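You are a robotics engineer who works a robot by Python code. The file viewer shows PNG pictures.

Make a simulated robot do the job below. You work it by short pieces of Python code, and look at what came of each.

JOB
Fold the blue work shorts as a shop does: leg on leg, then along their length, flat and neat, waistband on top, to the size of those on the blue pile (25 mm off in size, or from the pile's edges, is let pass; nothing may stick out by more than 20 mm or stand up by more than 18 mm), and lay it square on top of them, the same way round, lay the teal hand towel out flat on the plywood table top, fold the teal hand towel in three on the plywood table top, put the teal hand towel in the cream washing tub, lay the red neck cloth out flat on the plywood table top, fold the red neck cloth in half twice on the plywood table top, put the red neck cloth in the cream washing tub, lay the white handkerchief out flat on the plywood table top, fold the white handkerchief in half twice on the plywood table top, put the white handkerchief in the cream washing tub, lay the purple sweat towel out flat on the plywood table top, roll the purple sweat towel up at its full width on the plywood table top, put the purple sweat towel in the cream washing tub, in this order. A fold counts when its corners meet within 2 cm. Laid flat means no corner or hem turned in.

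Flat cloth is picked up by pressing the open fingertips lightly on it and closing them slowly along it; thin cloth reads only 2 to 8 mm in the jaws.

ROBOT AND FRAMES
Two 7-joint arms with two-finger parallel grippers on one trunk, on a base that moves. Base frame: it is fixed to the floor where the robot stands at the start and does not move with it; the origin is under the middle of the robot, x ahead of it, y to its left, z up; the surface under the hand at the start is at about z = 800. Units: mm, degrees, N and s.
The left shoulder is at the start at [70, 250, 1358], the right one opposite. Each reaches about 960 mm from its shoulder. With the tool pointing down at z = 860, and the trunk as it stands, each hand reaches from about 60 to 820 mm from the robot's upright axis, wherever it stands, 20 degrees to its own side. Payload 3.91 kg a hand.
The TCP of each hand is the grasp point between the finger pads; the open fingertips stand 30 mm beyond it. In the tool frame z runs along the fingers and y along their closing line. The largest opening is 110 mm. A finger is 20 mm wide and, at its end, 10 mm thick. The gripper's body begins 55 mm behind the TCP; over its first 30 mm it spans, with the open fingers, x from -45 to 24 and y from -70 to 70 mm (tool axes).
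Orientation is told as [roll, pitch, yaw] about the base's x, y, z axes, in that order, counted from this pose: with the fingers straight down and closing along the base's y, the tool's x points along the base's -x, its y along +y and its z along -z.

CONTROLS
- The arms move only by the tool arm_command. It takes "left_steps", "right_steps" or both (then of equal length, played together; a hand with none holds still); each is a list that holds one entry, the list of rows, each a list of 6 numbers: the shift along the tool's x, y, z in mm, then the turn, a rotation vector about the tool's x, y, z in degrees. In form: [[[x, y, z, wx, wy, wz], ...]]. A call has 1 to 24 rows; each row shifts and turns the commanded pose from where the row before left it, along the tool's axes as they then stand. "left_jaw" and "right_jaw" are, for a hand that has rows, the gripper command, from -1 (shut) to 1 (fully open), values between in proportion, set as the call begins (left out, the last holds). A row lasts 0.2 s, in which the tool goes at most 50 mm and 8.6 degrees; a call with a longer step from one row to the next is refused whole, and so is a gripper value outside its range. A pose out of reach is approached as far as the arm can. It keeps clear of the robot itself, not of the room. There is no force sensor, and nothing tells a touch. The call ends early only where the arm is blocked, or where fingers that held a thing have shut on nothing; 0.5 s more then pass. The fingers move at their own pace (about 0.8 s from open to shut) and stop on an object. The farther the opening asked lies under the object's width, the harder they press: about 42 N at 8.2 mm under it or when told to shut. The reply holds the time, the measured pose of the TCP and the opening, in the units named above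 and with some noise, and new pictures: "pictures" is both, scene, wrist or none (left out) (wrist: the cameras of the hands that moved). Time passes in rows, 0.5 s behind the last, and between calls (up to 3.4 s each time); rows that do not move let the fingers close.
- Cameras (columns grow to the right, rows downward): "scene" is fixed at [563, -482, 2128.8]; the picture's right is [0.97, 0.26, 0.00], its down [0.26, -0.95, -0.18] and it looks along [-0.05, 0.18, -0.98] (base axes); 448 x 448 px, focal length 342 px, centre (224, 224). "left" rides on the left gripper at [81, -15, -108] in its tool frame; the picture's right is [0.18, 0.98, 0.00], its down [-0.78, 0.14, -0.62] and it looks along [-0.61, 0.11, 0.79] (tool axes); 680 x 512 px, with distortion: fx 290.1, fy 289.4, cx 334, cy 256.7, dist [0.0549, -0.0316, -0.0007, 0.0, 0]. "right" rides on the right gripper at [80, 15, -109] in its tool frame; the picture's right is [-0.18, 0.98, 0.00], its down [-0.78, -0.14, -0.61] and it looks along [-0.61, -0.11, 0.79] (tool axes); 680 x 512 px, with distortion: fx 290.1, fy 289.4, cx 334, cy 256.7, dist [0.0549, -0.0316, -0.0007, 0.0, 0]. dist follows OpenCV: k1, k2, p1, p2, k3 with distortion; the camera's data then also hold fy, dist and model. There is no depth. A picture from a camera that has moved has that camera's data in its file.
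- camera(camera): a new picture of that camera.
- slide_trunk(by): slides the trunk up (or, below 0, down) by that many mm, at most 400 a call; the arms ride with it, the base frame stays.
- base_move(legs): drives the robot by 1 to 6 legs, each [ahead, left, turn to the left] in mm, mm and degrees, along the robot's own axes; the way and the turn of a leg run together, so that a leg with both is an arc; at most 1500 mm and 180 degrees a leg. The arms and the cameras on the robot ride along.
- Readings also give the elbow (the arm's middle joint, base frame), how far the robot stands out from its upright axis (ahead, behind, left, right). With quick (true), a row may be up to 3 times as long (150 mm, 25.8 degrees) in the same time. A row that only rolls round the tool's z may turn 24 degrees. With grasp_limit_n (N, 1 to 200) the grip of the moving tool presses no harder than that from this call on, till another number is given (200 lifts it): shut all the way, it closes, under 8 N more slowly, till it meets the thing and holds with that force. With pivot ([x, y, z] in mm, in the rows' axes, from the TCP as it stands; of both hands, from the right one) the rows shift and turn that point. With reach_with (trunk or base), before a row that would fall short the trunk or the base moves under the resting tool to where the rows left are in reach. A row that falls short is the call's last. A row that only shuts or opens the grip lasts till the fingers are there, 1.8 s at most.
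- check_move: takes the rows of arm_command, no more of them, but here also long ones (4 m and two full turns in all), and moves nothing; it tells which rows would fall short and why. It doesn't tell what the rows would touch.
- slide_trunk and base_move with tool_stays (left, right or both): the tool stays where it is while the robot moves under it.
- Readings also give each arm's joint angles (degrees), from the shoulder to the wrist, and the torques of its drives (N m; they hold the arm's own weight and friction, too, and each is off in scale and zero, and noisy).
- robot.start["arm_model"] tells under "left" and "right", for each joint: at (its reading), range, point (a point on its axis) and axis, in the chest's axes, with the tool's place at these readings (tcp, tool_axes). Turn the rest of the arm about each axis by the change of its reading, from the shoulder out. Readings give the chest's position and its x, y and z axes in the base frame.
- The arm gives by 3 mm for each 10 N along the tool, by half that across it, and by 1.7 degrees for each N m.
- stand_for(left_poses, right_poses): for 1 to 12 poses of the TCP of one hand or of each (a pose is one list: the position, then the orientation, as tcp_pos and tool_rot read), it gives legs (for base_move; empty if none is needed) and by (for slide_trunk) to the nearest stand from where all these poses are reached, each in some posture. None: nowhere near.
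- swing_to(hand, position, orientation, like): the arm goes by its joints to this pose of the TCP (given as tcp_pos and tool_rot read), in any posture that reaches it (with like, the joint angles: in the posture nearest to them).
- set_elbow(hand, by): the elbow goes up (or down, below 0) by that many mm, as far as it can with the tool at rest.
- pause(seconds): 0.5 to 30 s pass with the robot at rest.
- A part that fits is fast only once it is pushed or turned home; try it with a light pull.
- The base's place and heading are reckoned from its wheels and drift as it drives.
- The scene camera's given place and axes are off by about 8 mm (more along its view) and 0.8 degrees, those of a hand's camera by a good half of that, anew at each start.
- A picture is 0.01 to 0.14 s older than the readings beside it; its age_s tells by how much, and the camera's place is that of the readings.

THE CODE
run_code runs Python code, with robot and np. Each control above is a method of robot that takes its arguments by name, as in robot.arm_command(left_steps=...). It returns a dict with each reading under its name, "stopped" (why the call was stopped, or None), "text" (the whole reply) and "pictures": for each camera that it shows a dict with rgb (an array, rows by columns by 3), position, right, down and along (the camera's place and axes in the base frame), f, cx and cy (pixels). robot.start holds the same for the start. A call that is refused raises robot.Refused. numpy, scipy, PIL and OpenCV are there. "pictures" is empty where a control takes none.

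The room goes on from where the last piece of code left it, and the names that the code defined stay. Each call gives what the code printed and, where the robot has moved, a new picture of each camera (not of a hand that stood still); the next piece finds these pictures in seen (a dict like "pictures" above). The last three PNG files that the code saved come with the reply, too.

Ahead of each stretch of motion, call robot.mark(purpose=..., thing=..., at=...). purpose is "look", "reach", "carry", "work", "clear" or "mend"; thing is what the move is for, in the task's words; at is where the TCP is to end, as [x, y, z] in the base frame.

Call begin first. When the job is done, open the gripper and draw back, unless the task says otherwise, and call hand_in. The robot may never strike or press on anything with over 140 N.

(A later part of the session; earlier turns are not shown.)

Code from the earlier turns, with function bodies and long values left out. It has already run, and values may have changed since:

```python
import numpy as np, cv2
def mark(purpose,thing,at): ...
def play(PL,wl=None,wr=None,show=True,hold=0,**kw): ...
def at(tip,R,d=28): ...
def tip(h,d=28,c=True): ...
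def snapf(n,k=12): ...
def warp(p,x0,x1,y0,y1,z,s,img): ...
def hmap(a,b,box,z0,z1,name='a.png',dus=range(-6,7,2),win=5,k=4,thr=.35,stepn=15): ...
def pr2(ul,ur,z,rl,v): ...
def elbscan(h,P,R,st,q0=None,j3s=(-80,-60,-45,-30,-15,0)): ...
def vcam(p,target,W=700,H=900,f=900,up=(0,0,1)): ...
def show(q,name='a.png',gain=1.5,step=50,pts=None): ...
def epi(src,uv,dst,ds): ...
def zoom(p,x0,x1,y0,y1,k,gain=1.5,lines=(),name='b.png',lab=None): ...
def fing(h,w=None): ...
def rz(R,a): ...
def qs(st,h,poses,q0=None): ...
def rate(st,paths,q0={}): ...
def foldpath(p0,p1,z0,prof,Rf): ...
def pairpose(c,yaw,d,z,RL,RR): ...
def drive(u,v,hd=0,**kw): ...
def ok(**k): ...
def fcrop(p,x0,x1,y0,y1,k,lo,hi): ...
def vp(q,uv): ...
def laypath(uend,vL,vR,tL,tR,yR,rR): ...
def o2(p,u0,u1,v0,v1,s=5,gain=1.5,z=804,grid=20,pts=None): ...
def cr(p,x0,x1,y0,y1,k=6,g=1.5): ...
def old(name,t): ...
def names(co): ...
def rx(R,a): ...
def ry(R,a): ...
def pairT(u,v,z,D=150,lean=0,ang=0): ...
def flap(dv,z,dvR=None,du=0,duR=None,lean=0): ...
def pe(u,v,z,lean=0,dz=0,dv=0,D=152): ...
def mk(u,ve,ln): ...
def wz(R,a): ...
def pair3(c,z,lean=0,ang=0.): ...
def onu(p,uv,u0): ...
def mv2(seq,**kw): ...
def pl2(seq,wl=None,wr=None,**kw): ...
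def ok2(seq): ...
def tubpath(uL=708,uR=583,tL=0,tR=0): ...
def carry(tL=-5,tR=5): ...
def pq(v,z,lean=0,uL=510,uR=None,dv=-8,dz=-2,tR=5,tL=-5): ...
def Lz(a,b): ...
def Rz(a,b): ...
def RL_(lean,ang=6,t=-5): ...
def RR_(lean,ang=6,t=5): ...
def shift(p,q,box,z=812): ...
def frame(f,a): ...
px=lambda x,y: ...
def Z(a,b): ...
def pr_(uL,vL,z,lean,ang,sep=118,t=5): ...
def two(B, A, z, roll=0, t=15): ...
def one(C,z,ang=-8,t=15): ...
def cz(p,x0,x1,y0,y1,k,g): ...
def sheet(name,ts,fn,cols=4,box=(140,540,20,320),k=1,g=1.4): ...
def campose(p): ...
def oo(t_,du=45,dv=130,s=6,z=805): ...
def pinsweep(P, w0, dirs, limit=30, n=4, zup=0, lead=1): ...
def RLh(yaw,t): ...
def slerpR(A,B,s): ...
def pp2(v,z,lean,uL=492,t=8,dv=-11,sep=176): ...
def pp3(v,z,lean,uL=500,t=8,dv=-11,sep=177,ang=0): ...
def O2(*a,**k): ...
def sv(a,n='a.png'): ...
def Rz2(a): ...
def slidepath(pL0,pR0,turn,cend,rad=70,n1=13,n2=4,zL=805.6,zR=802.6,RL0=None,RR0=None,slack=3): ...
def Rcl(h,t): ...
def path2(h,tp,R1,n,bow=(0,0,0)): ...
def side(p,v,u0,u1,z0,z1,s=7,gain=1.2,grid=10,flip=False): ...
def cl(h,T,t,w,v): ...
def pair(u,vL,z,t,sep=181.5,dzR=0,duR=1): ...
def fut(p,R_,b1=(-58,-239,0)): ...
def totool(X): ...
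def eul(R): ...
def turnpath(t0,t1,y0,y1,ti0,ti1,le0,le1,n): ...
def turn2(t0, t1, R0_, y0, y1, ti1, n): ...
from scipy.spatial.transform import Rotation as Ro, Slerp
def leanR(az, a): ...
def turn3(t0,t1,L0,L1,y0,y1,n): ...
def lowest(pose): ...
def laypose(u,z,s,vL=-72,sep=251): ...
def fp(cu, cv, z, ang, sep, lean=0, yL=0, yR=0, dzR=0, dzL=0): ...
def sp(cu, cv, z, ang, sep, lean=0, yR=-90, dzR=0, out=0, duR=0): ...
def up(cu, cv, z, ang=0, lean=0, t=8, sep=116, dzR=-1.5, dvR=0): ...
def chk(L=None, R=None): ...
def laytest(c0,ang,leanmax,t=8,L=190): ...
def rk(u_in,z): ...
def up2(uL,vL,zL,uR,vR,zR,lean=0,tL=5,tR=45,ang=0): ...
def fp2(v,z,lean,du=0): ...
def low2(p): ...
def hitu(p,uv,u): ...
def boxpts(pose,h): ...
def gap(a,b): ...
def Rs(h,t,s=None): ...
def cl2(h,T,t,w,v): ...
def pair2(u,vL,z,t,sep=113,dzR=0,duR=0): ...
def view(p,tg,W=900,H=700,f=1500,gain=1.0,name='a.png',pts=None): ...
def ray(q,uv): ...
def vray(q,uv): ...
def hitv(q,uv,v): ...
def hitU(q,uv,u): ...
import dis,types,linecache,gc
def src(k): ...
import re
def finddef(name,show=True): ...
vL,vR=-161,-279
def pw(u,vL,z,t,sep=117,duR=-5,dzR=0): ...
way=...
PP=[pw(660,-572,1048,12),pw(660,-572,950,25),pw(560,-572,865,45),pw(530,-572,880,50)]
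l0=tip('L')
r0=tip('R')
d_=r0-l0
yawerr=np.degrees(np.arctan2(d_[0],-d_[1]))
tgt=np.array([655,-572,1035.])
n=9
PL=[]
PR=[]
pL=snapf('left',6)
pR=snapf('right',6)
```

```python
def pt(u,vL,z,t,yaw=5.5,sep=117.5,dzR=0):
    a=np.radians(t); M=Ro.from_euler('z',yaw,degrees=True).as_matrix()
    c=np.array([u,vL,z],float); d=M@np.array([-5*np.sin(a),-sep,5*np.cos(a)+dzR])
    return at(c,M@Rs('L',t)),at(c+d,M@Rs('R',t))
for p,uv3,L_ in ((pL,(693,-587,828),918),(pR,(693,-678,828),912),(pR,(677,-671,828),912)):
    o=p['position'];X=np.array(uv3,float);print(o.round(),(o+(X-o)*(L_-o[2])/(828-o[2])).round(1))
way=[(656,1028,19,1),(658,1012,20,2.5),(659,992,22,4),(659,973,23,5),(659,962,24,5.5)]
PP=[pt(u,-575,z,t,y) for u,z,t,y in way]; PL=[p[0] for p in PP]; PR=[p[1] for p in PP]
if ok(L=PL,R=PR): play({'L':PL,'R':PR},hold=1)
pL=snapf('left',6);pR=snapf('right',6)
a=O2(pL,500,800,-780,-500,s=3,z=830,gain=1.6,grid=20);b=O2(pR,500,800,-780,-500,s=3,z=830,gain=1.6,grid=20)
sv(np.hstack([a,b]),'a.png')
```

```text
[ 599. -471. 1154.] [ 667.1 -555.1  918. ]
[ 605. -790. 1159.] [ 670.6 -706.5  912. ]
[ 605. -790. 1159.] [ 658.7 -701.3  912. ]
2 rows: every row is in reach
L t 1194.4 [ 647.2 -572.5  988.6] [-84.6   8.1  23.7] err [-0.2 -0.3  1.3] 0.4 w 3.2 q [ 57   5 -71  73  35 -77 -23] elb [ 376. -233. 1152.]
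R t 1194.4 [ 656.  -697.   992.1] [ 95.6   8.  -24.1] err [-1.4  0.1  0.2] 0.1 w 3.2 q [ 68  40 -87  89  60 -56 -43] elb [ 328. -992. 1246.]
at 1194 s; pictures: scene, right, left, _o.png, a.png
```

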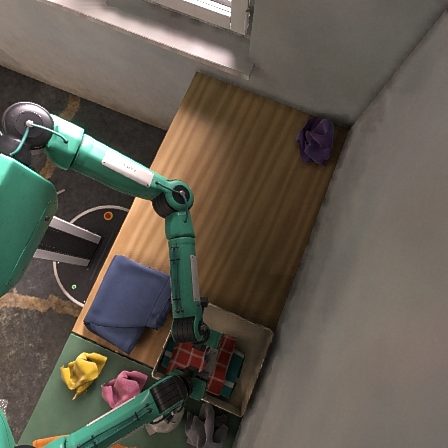

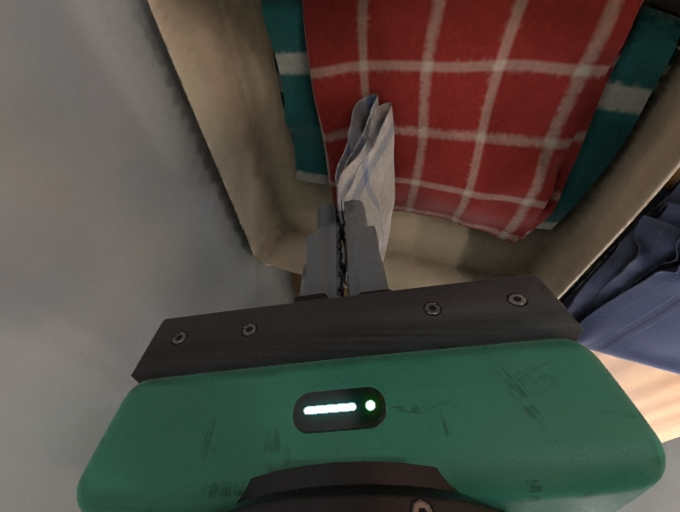

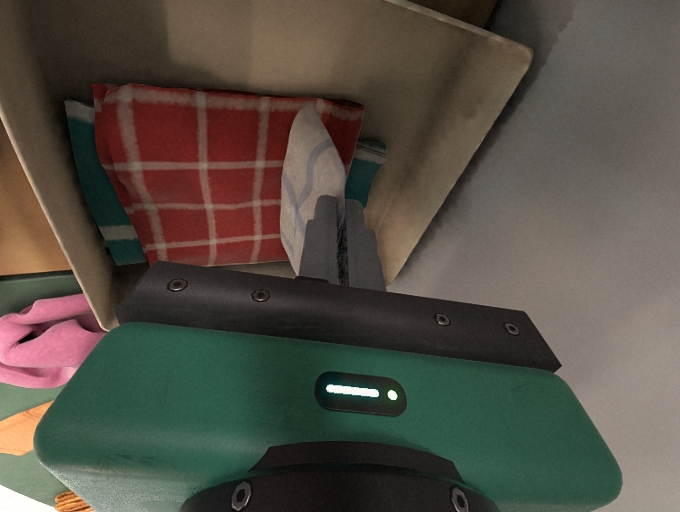

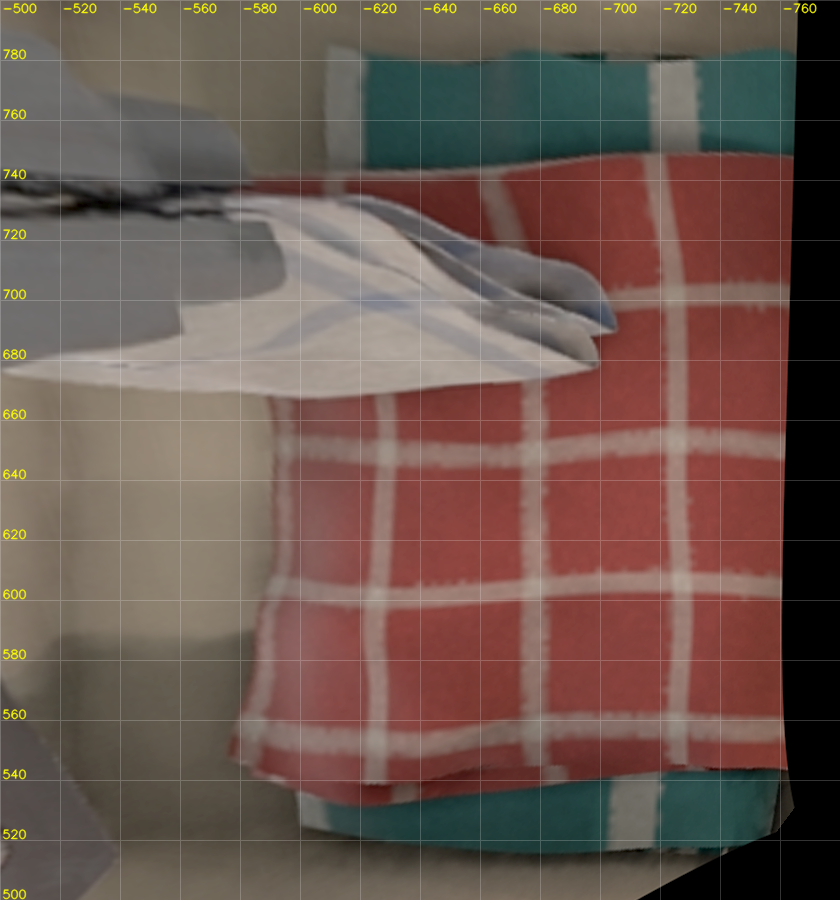

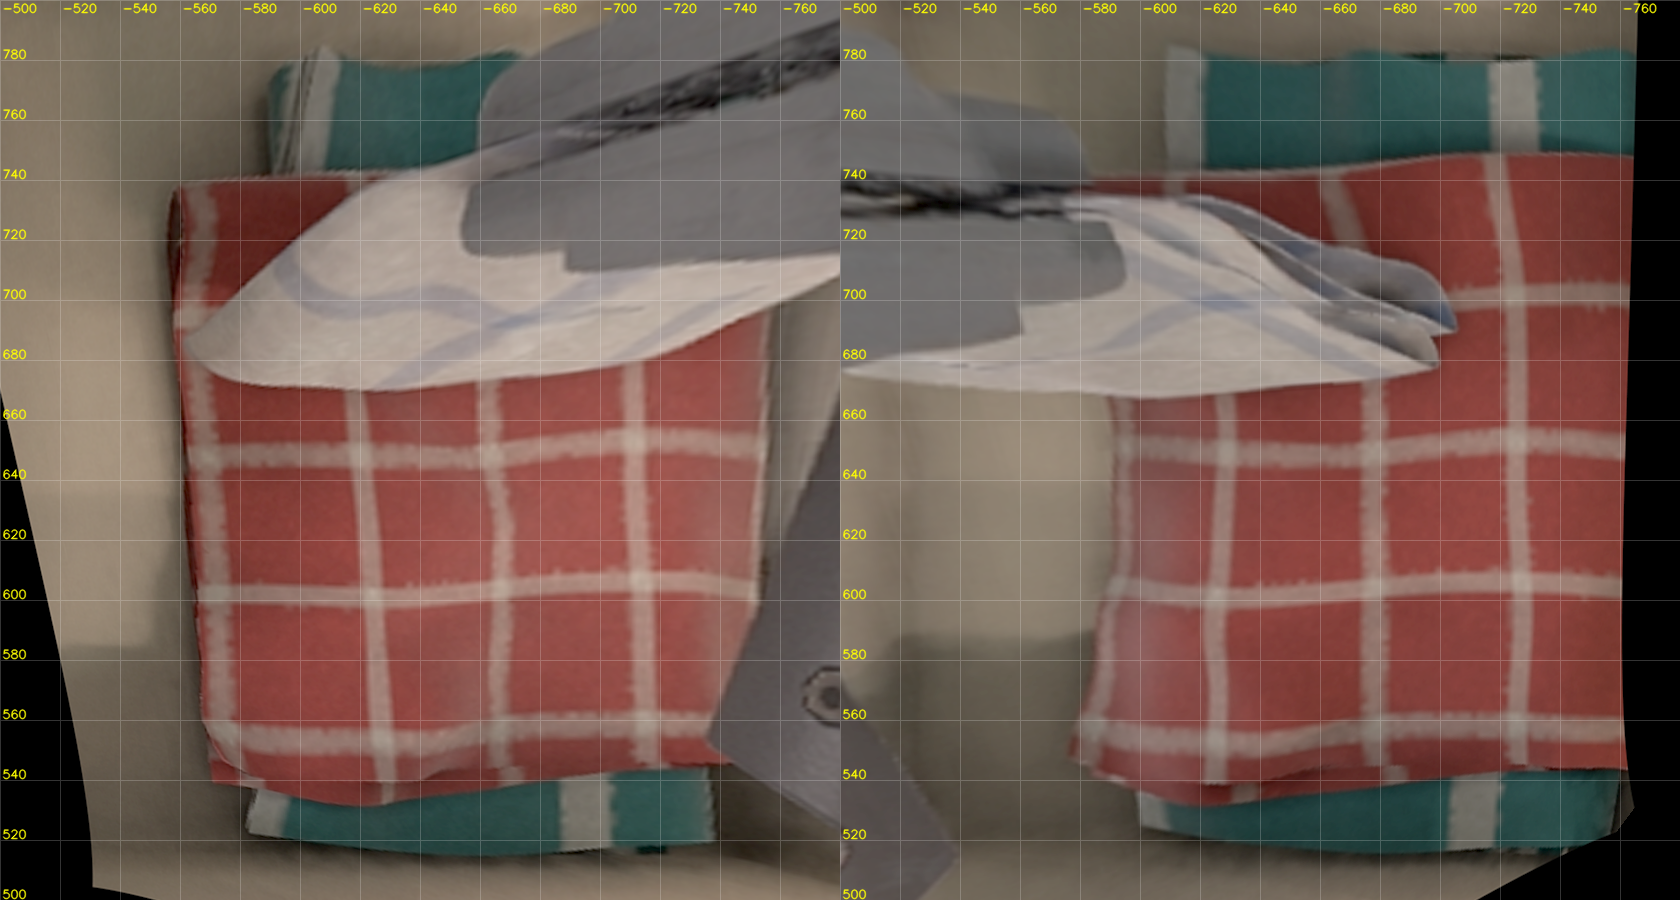

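```python
way=[(665,959,25),(671,954,26),(670,948,27),(664,941,28),(655,932,30),(644,921,32),(631,909,34),(618,897,36),(605,886,38),(593,876,40),(584,869,41),(579,865,42)]
PP=[pt(u,-577,z,t) for u,z,t in way]; PL=[p[0] for p in PP]; PR=[p[1] for p in PP]
if ok(L=PL,R=PR): play({'L':PL,'R':PR},hold=1)
pL=snapf('left',6);pR=snapf('right',6)
sv(np.hstack([cr(pL,150,480,40,300,3,1.5),cr(pR,200,530,40,300,3,1.5)]),'b.png')
a=O2(pL,500,800,-780,-500,s=3,z=832,gain=1.6,grid=20);b=O2(pR,500,800,-780,-500,s=3,z=832,gain=1.6,grid=20)
sv(np.hstack([a,b]),'a.png')
```

```text
4 rows: every row is in reach
L t 1197.5 [ 558.9 -574.4  886.6] [-84.6   8.1  41.9] err [-1.3  0.5  1. ] 0.2 w 3.2 q [ 44   8 -83  83   4 -71  -3] elb [ 317. -209. 1082.]
R t 1197.5 [ 567.4 -698.8  890.1] [ 95.7   7.8 -41.9] err [-1.5  1.1  0.8] 0.2 w 3.2 q [ 47  46 -85 100  14 -44 -17] elb [  248. -1022.  1167.]
at 1197 s; pictures: scene, right, left, b.png, _o.png, a.png
```

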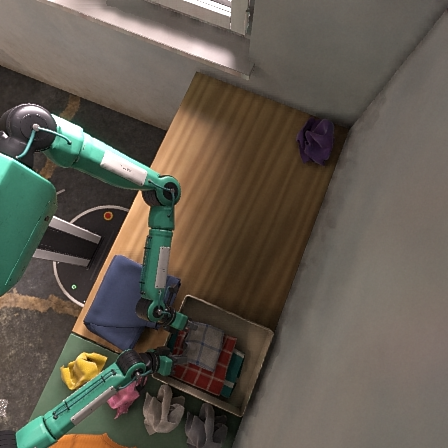

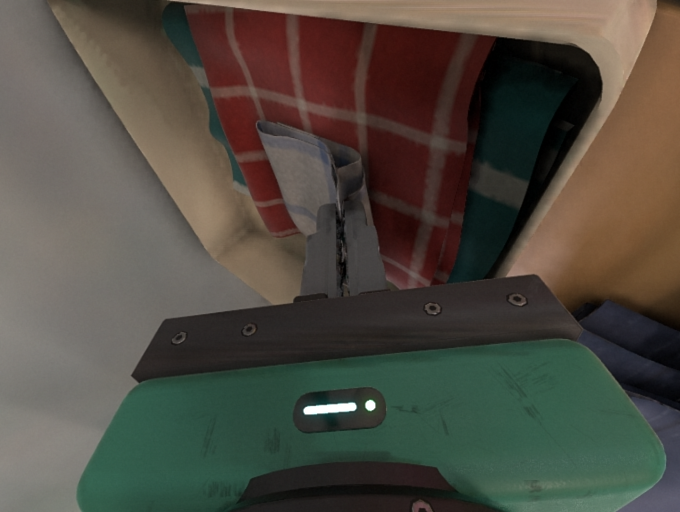

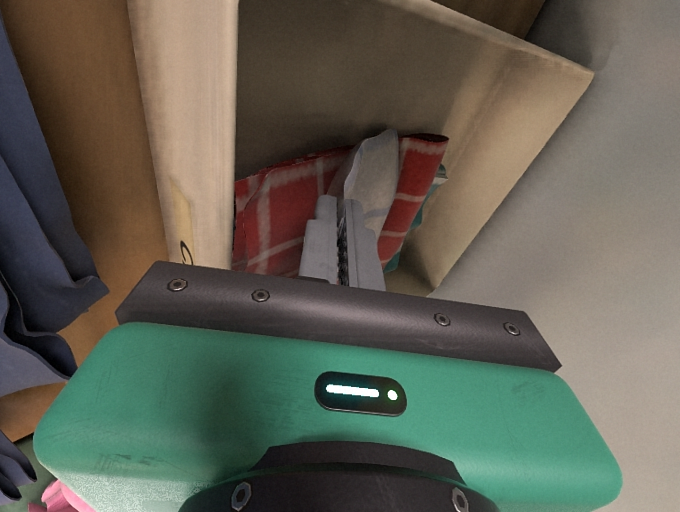

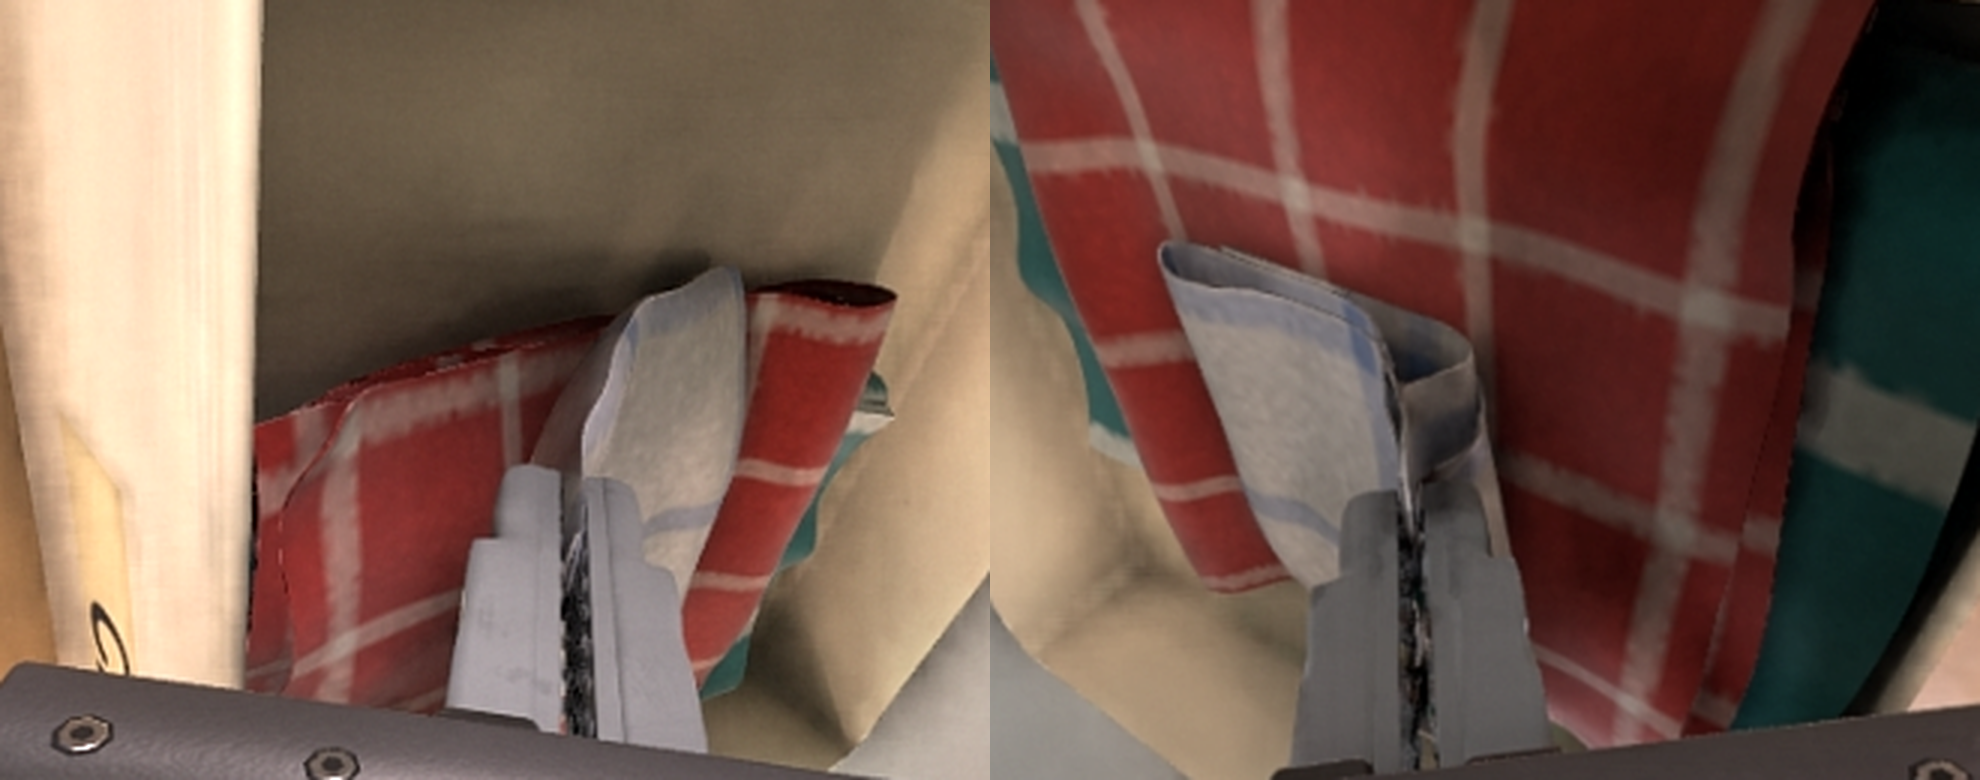

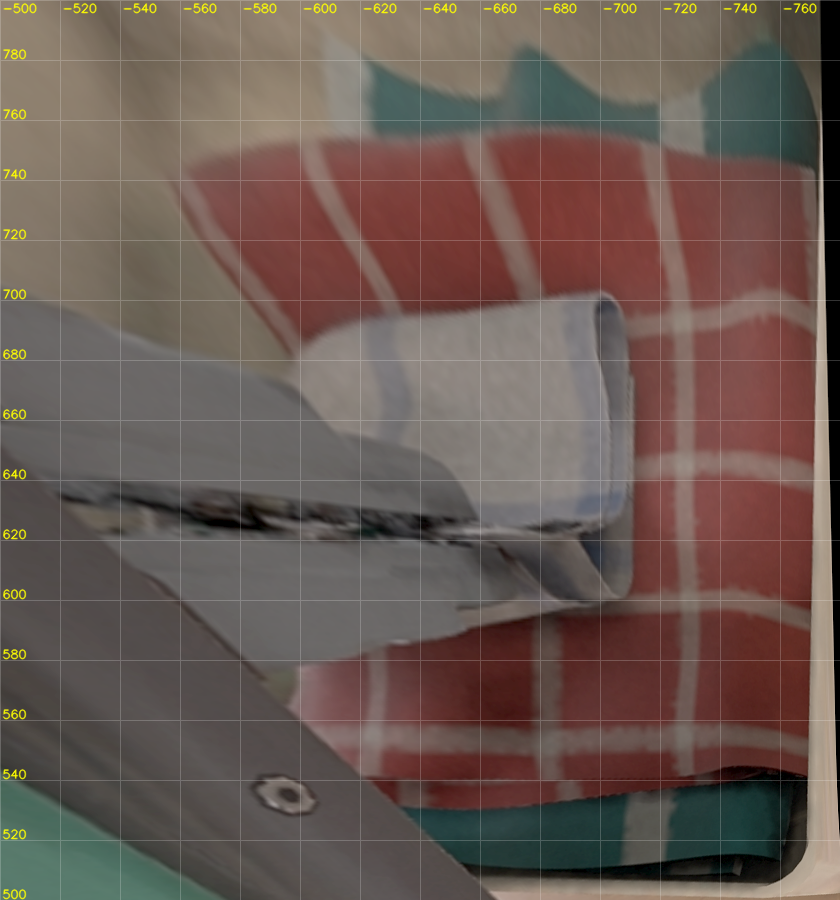

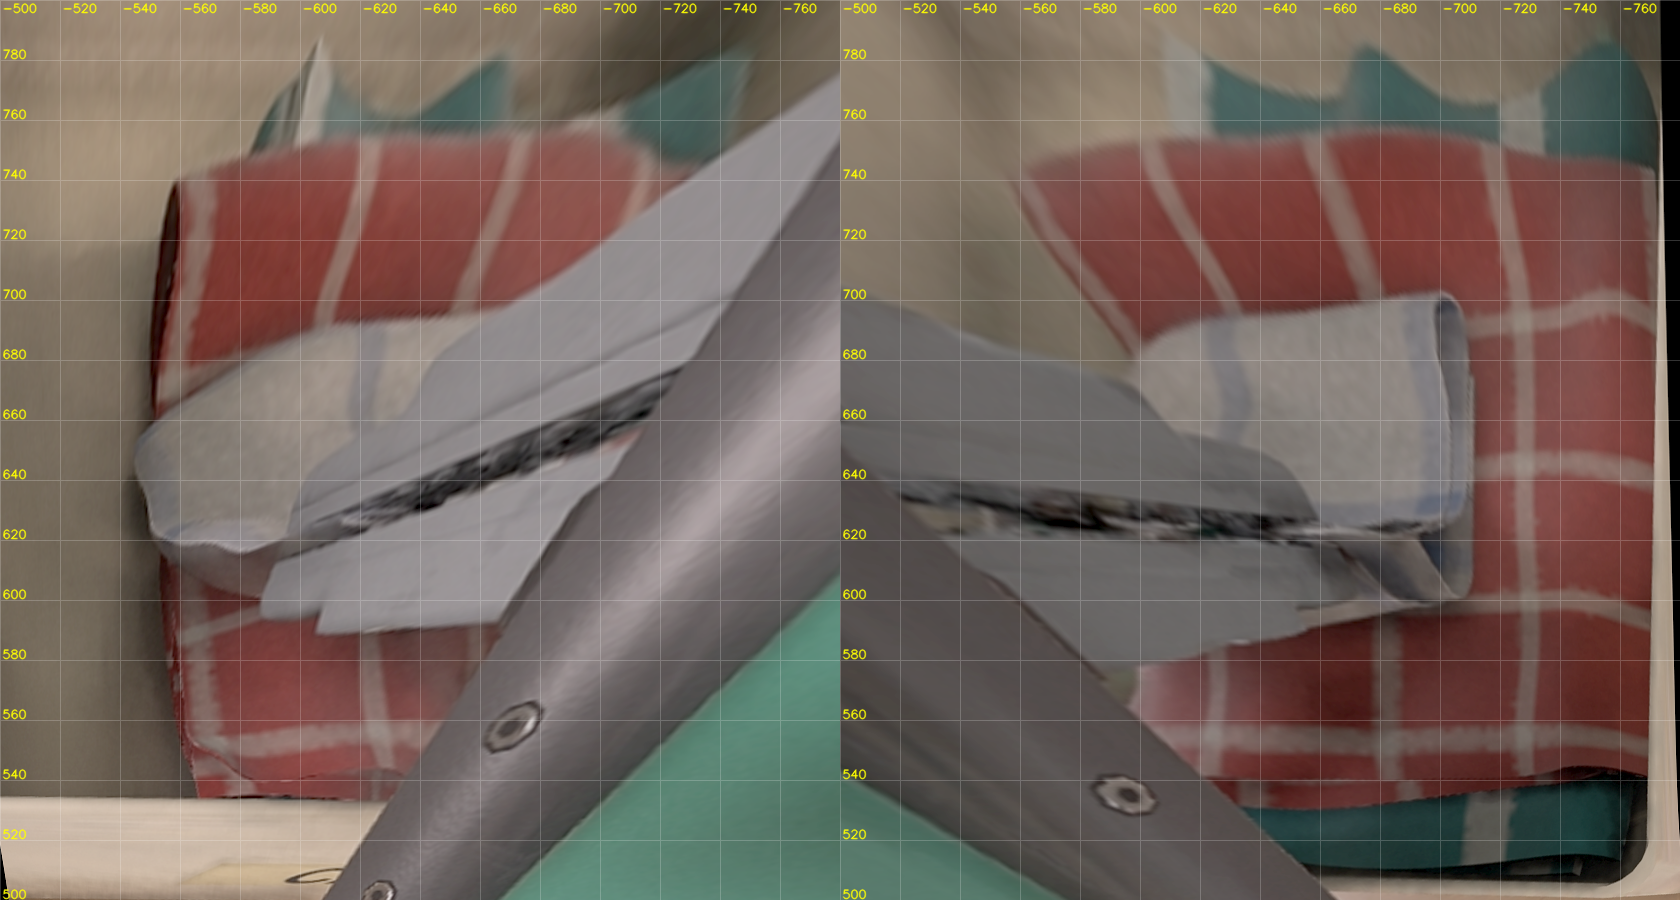

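```python
way=[(586,874,40),(600,890,37),(618,910,33),(637,932,29),(654,954,26),(670,973,25),(686,983,25),(700,983,26),(708,975,27),(706,963,28),(697,949,29),(684,935,31),(668,920,33),(650,906,35),(631,893,37),(613,882,39),(598,873,41),(586,867,42),(579,864,42)]
PP=[pt(u,-578,z,t) for u,z,t in way]; PL=[p[0] for p in PP]; PR=[p[1] for p in PP]
mark('mend','white handkerchief',PR[-1][0])
if ok(L=PL,R=PR): play({'L':PL,'R':PR},hold=1)
pL=snapf('left',6);pR=snapf('right',6)
sv(np.hstack([cr(pL,150,480,40,300,3,1.5),cr(pR,200,530,40,300,3,1.5)]),'b.png')
a=O2(pL,500,800,-780,-500,s=3,z=832,gain=1.6,grid=20);b=O2(pR,500,800,-780,-500,s=3,z=832,gain=1.6,grid=20)
sv(np.hstack([a,b]),'a.png')
```

```text
9 rows: every row is in reach
L t 1201.7 [ 559.8 -575.5  885.1] [-84.5   8.1  41.7] err [-0.4  0.4  0.5] 0.3 w 3.2 q [ 44   8 -83  83   4 -71  -4] elb [ 316. -210. 1081.]
R t 1201.7 [ 567.7 -700.3  889.2] [ 95.5   8.2 -42. ] err [-1.2  0.6  0.9] 0.2 w 3.2 q [ 46  46 -84 100  14 -43 -17] elb [  246. -1023.  1166.]
at 1202 s; pictures: scene, b.png, _o.png, a.png
```

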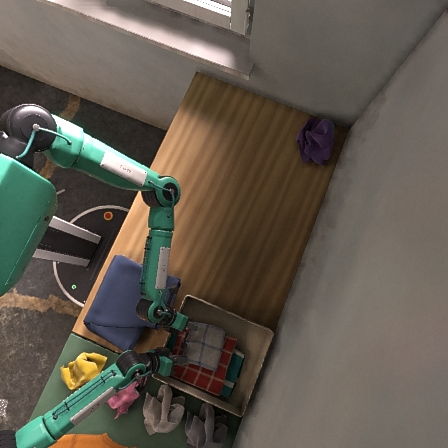

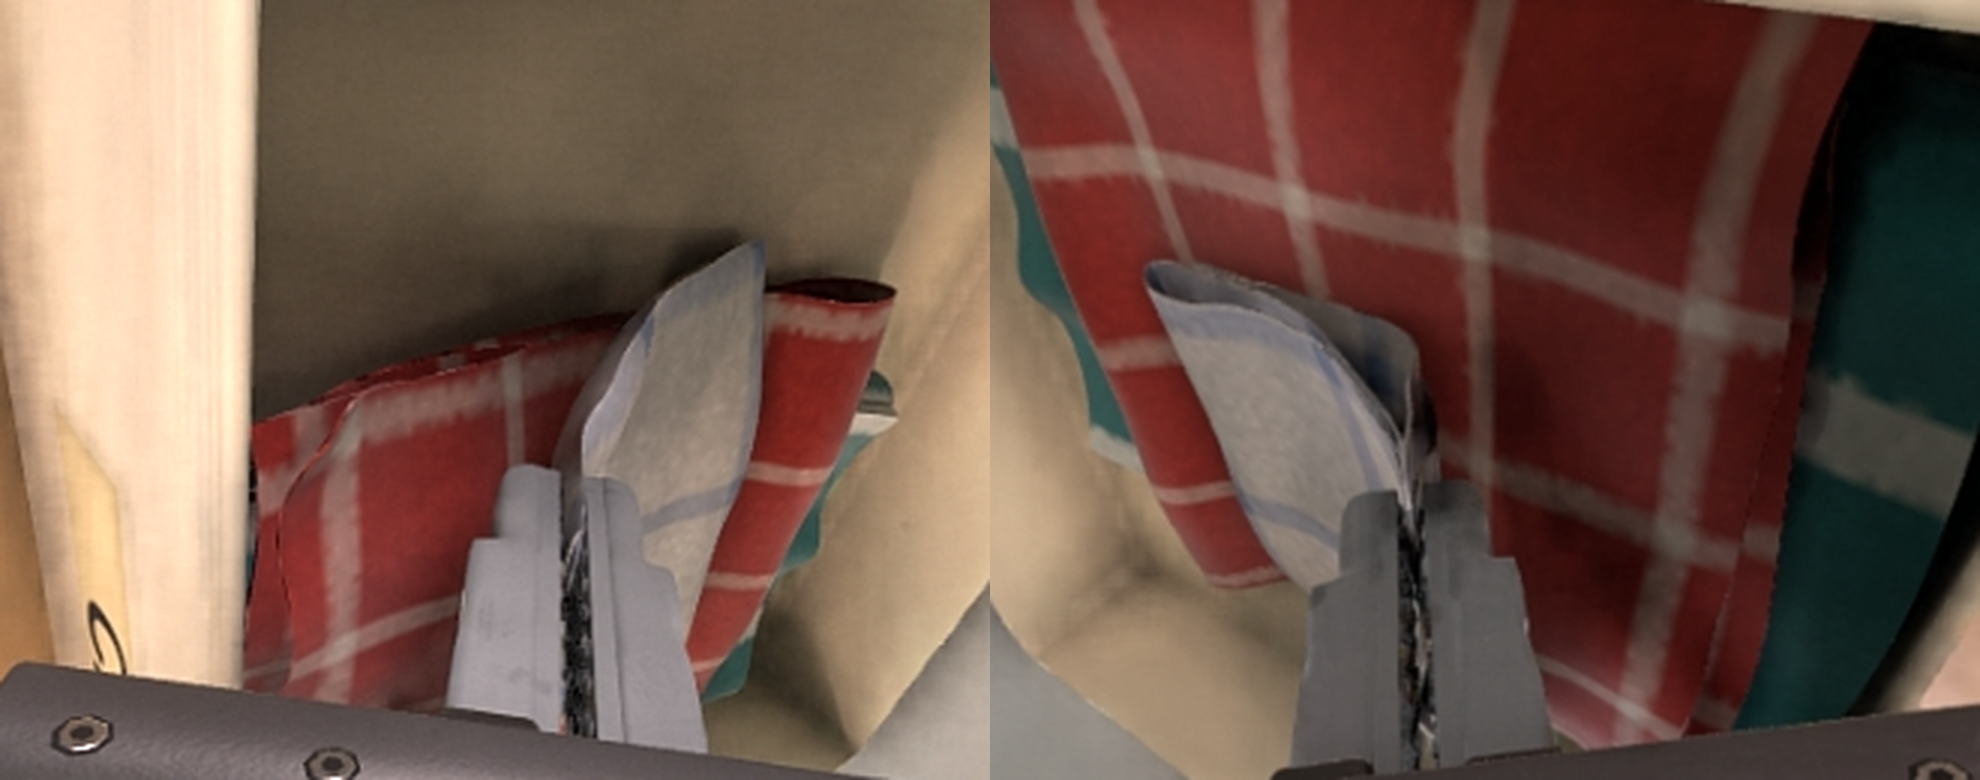

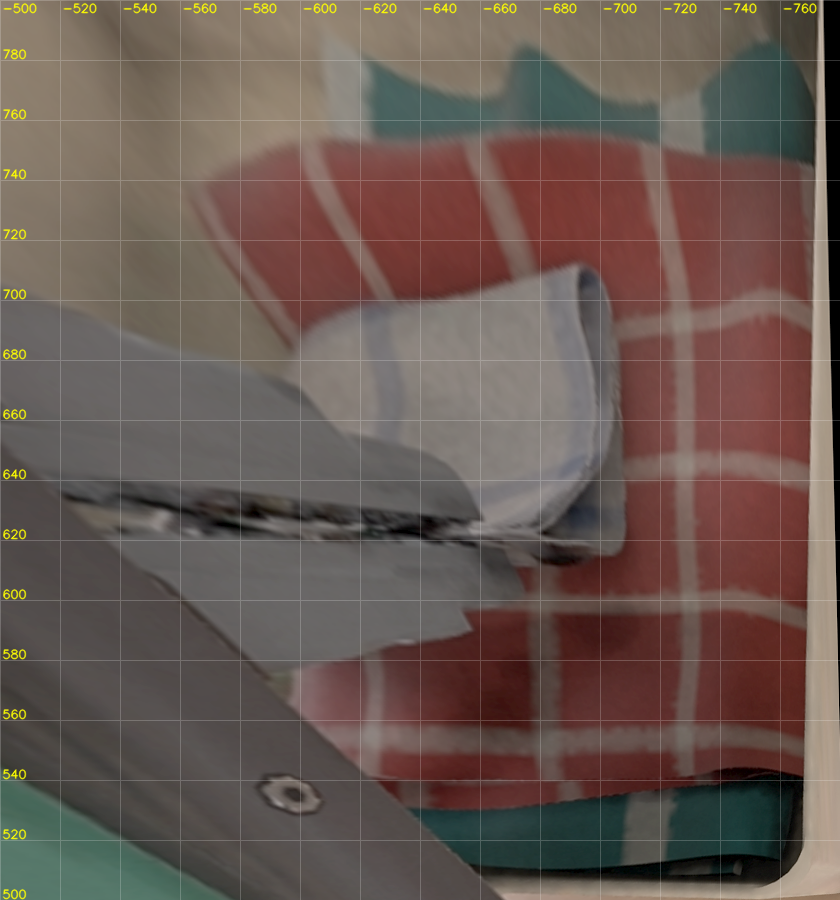

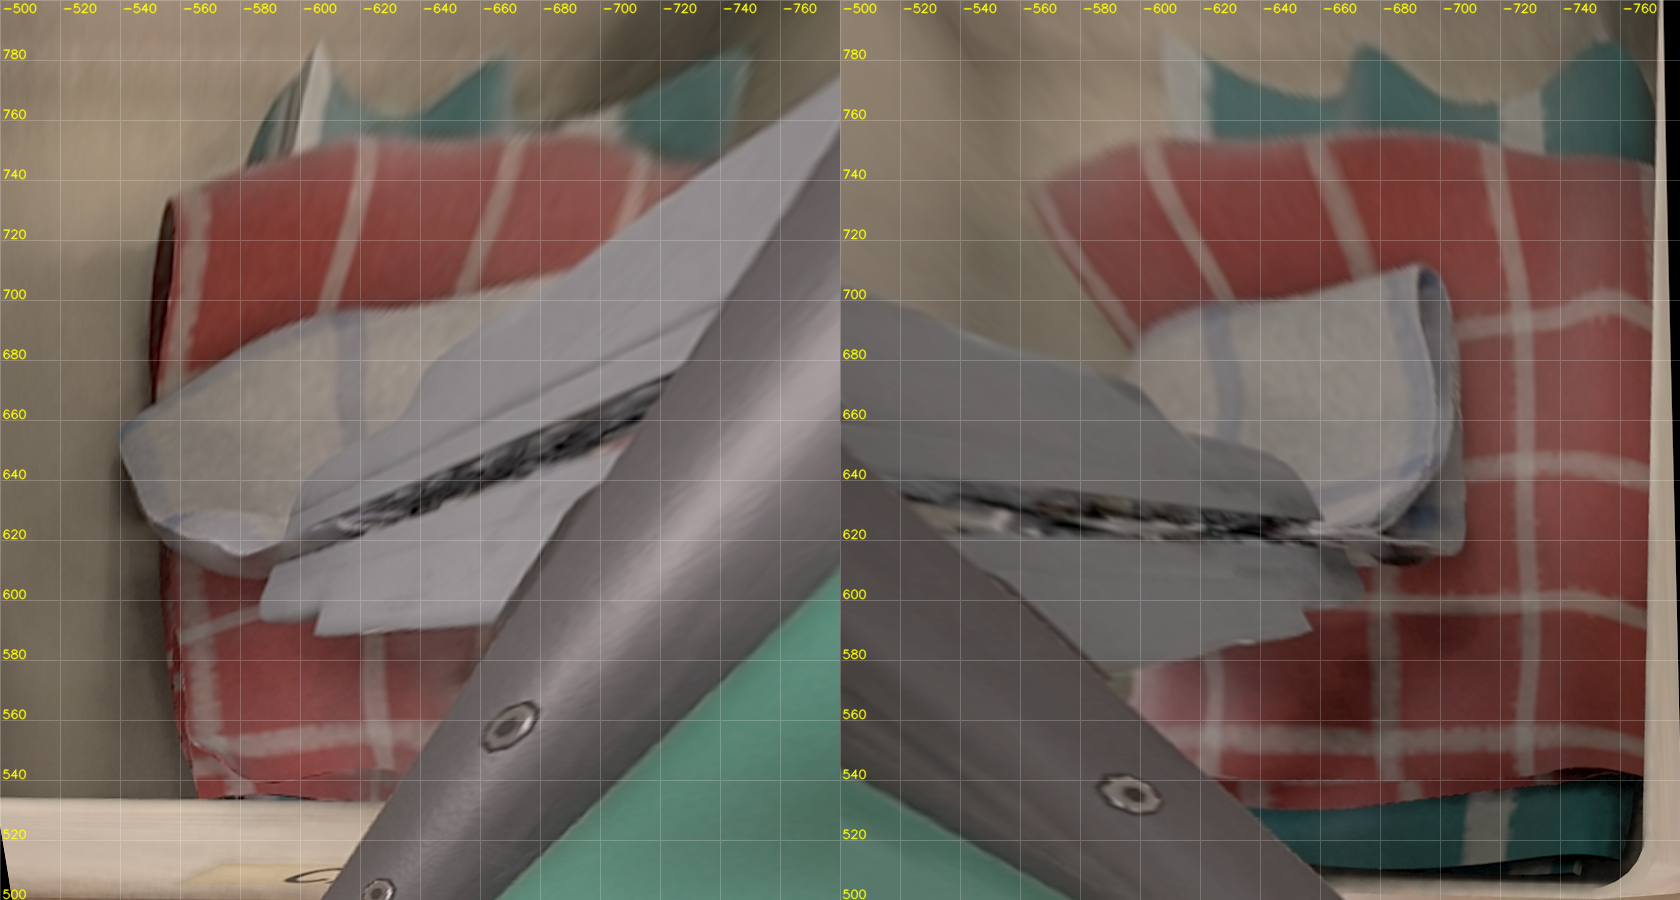

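```python
print(finddef('side')[-1][1])
pR=snapf('right',16)
q=vcam(pR,np.array([640,-700,840.]),1100,800,1900,np.array([0,0,1.])); show(q,'/tmp/a.png',gain=2.0)
sv(side(pR,-704,570,730,800,890),'b.png')
```

```text
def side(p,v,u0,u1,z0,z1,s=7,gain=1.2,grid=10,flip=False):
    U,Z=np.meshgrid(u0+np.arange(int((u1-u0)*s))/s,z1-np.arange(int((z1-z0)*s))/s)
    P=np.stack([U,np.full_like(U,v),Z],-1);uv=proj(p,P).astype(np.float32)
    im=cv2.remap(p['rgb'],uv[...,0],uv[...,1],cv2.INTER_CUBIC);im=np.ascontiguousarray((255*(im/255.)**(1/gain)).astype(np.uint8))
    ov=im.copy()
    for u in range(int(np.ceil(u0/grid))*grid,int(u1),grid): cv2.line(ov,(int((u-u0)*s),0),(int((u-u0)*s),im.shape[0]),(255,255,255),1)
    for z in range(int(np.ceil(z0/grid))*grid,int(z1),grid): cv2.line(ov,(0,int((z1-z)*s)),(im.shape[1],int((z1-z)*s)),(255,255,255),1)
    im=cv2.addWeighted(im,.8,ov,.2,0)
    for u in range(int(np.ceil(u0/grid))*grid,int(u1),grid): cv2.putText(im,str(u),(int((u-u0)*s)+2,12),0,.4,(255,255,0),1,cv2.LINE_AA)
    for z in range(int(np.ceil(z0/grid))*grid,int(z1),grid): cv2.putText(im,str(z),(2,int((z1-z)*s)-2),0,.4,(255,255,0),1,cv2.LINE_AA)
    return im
at 1202 s; pictures: a.png, b.png
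```

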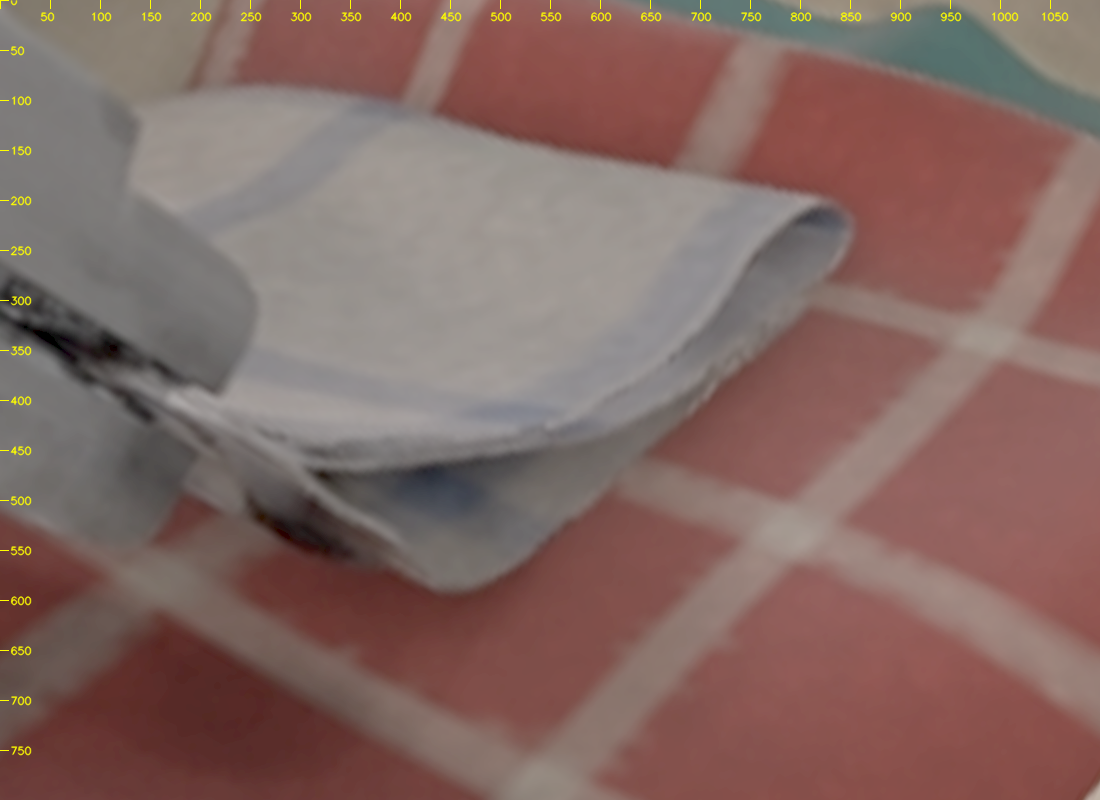

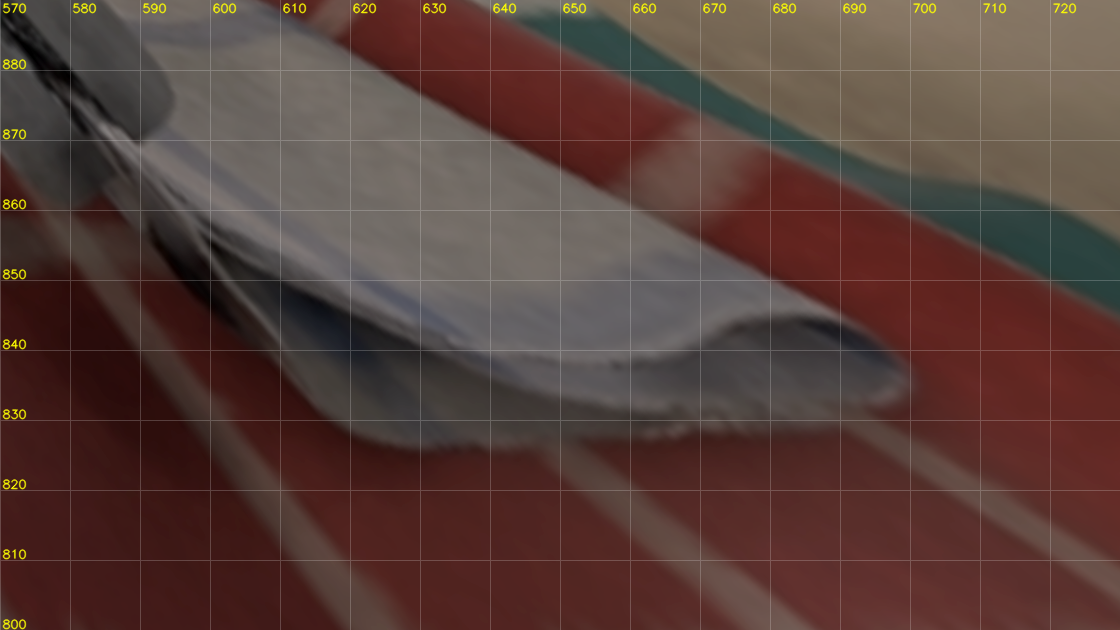

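```python
way=[(576,865,42),(572,866,42),(570,866,42)]
PP=[pt(u,-578,z,t,yaw=y) for (u,z,t),y in zip(way,(5.5,5.5,5.5))]; PL=[p[0] for p in PP]; PR=[p[1] for p in PP]
mark('carry','white handkerchief',PR[-1][0])
if ok(L=PL,R=PR): play({'L':PL,'R':PR},hold=0)
pR=snapf('right',12);pL=snapf('left',8)
sv(side(pR,-704,560,720,800,890,gain=1.6),'b.png')
a=O2(pL,500,800,-780,-500,s=3,z=832,gain=1.6,grid=20);b=O2(pR,500,800,-780,-500,s=3,z=832,gain=1.6,grid=20)
sv(np.hstack([a,b]),'a.png')
```

```text
1 rows: every row is in reach
L t 1203.0 [ 550.6 -575.7  887.4] [-84.6   7.8  42. ] err [-0.5  0.2  0.8] 0.1 w 3.2 q [ 44   8 -83  84   3 -72  -3] elb [ 314. -209. 1079.]
R t 1203.0 [ 558.6 -700.5  891. ] [ 95.5   8.2 -41.9] err [-1.2  0.5  0.7] 0.2 w 3.2 q [ 46  47 -84 102  14 -44 -16] elb [  241. -1026.  1166.]
at 1203 s; pictures: scene, right, left, b.png, _o.png, a.png
```

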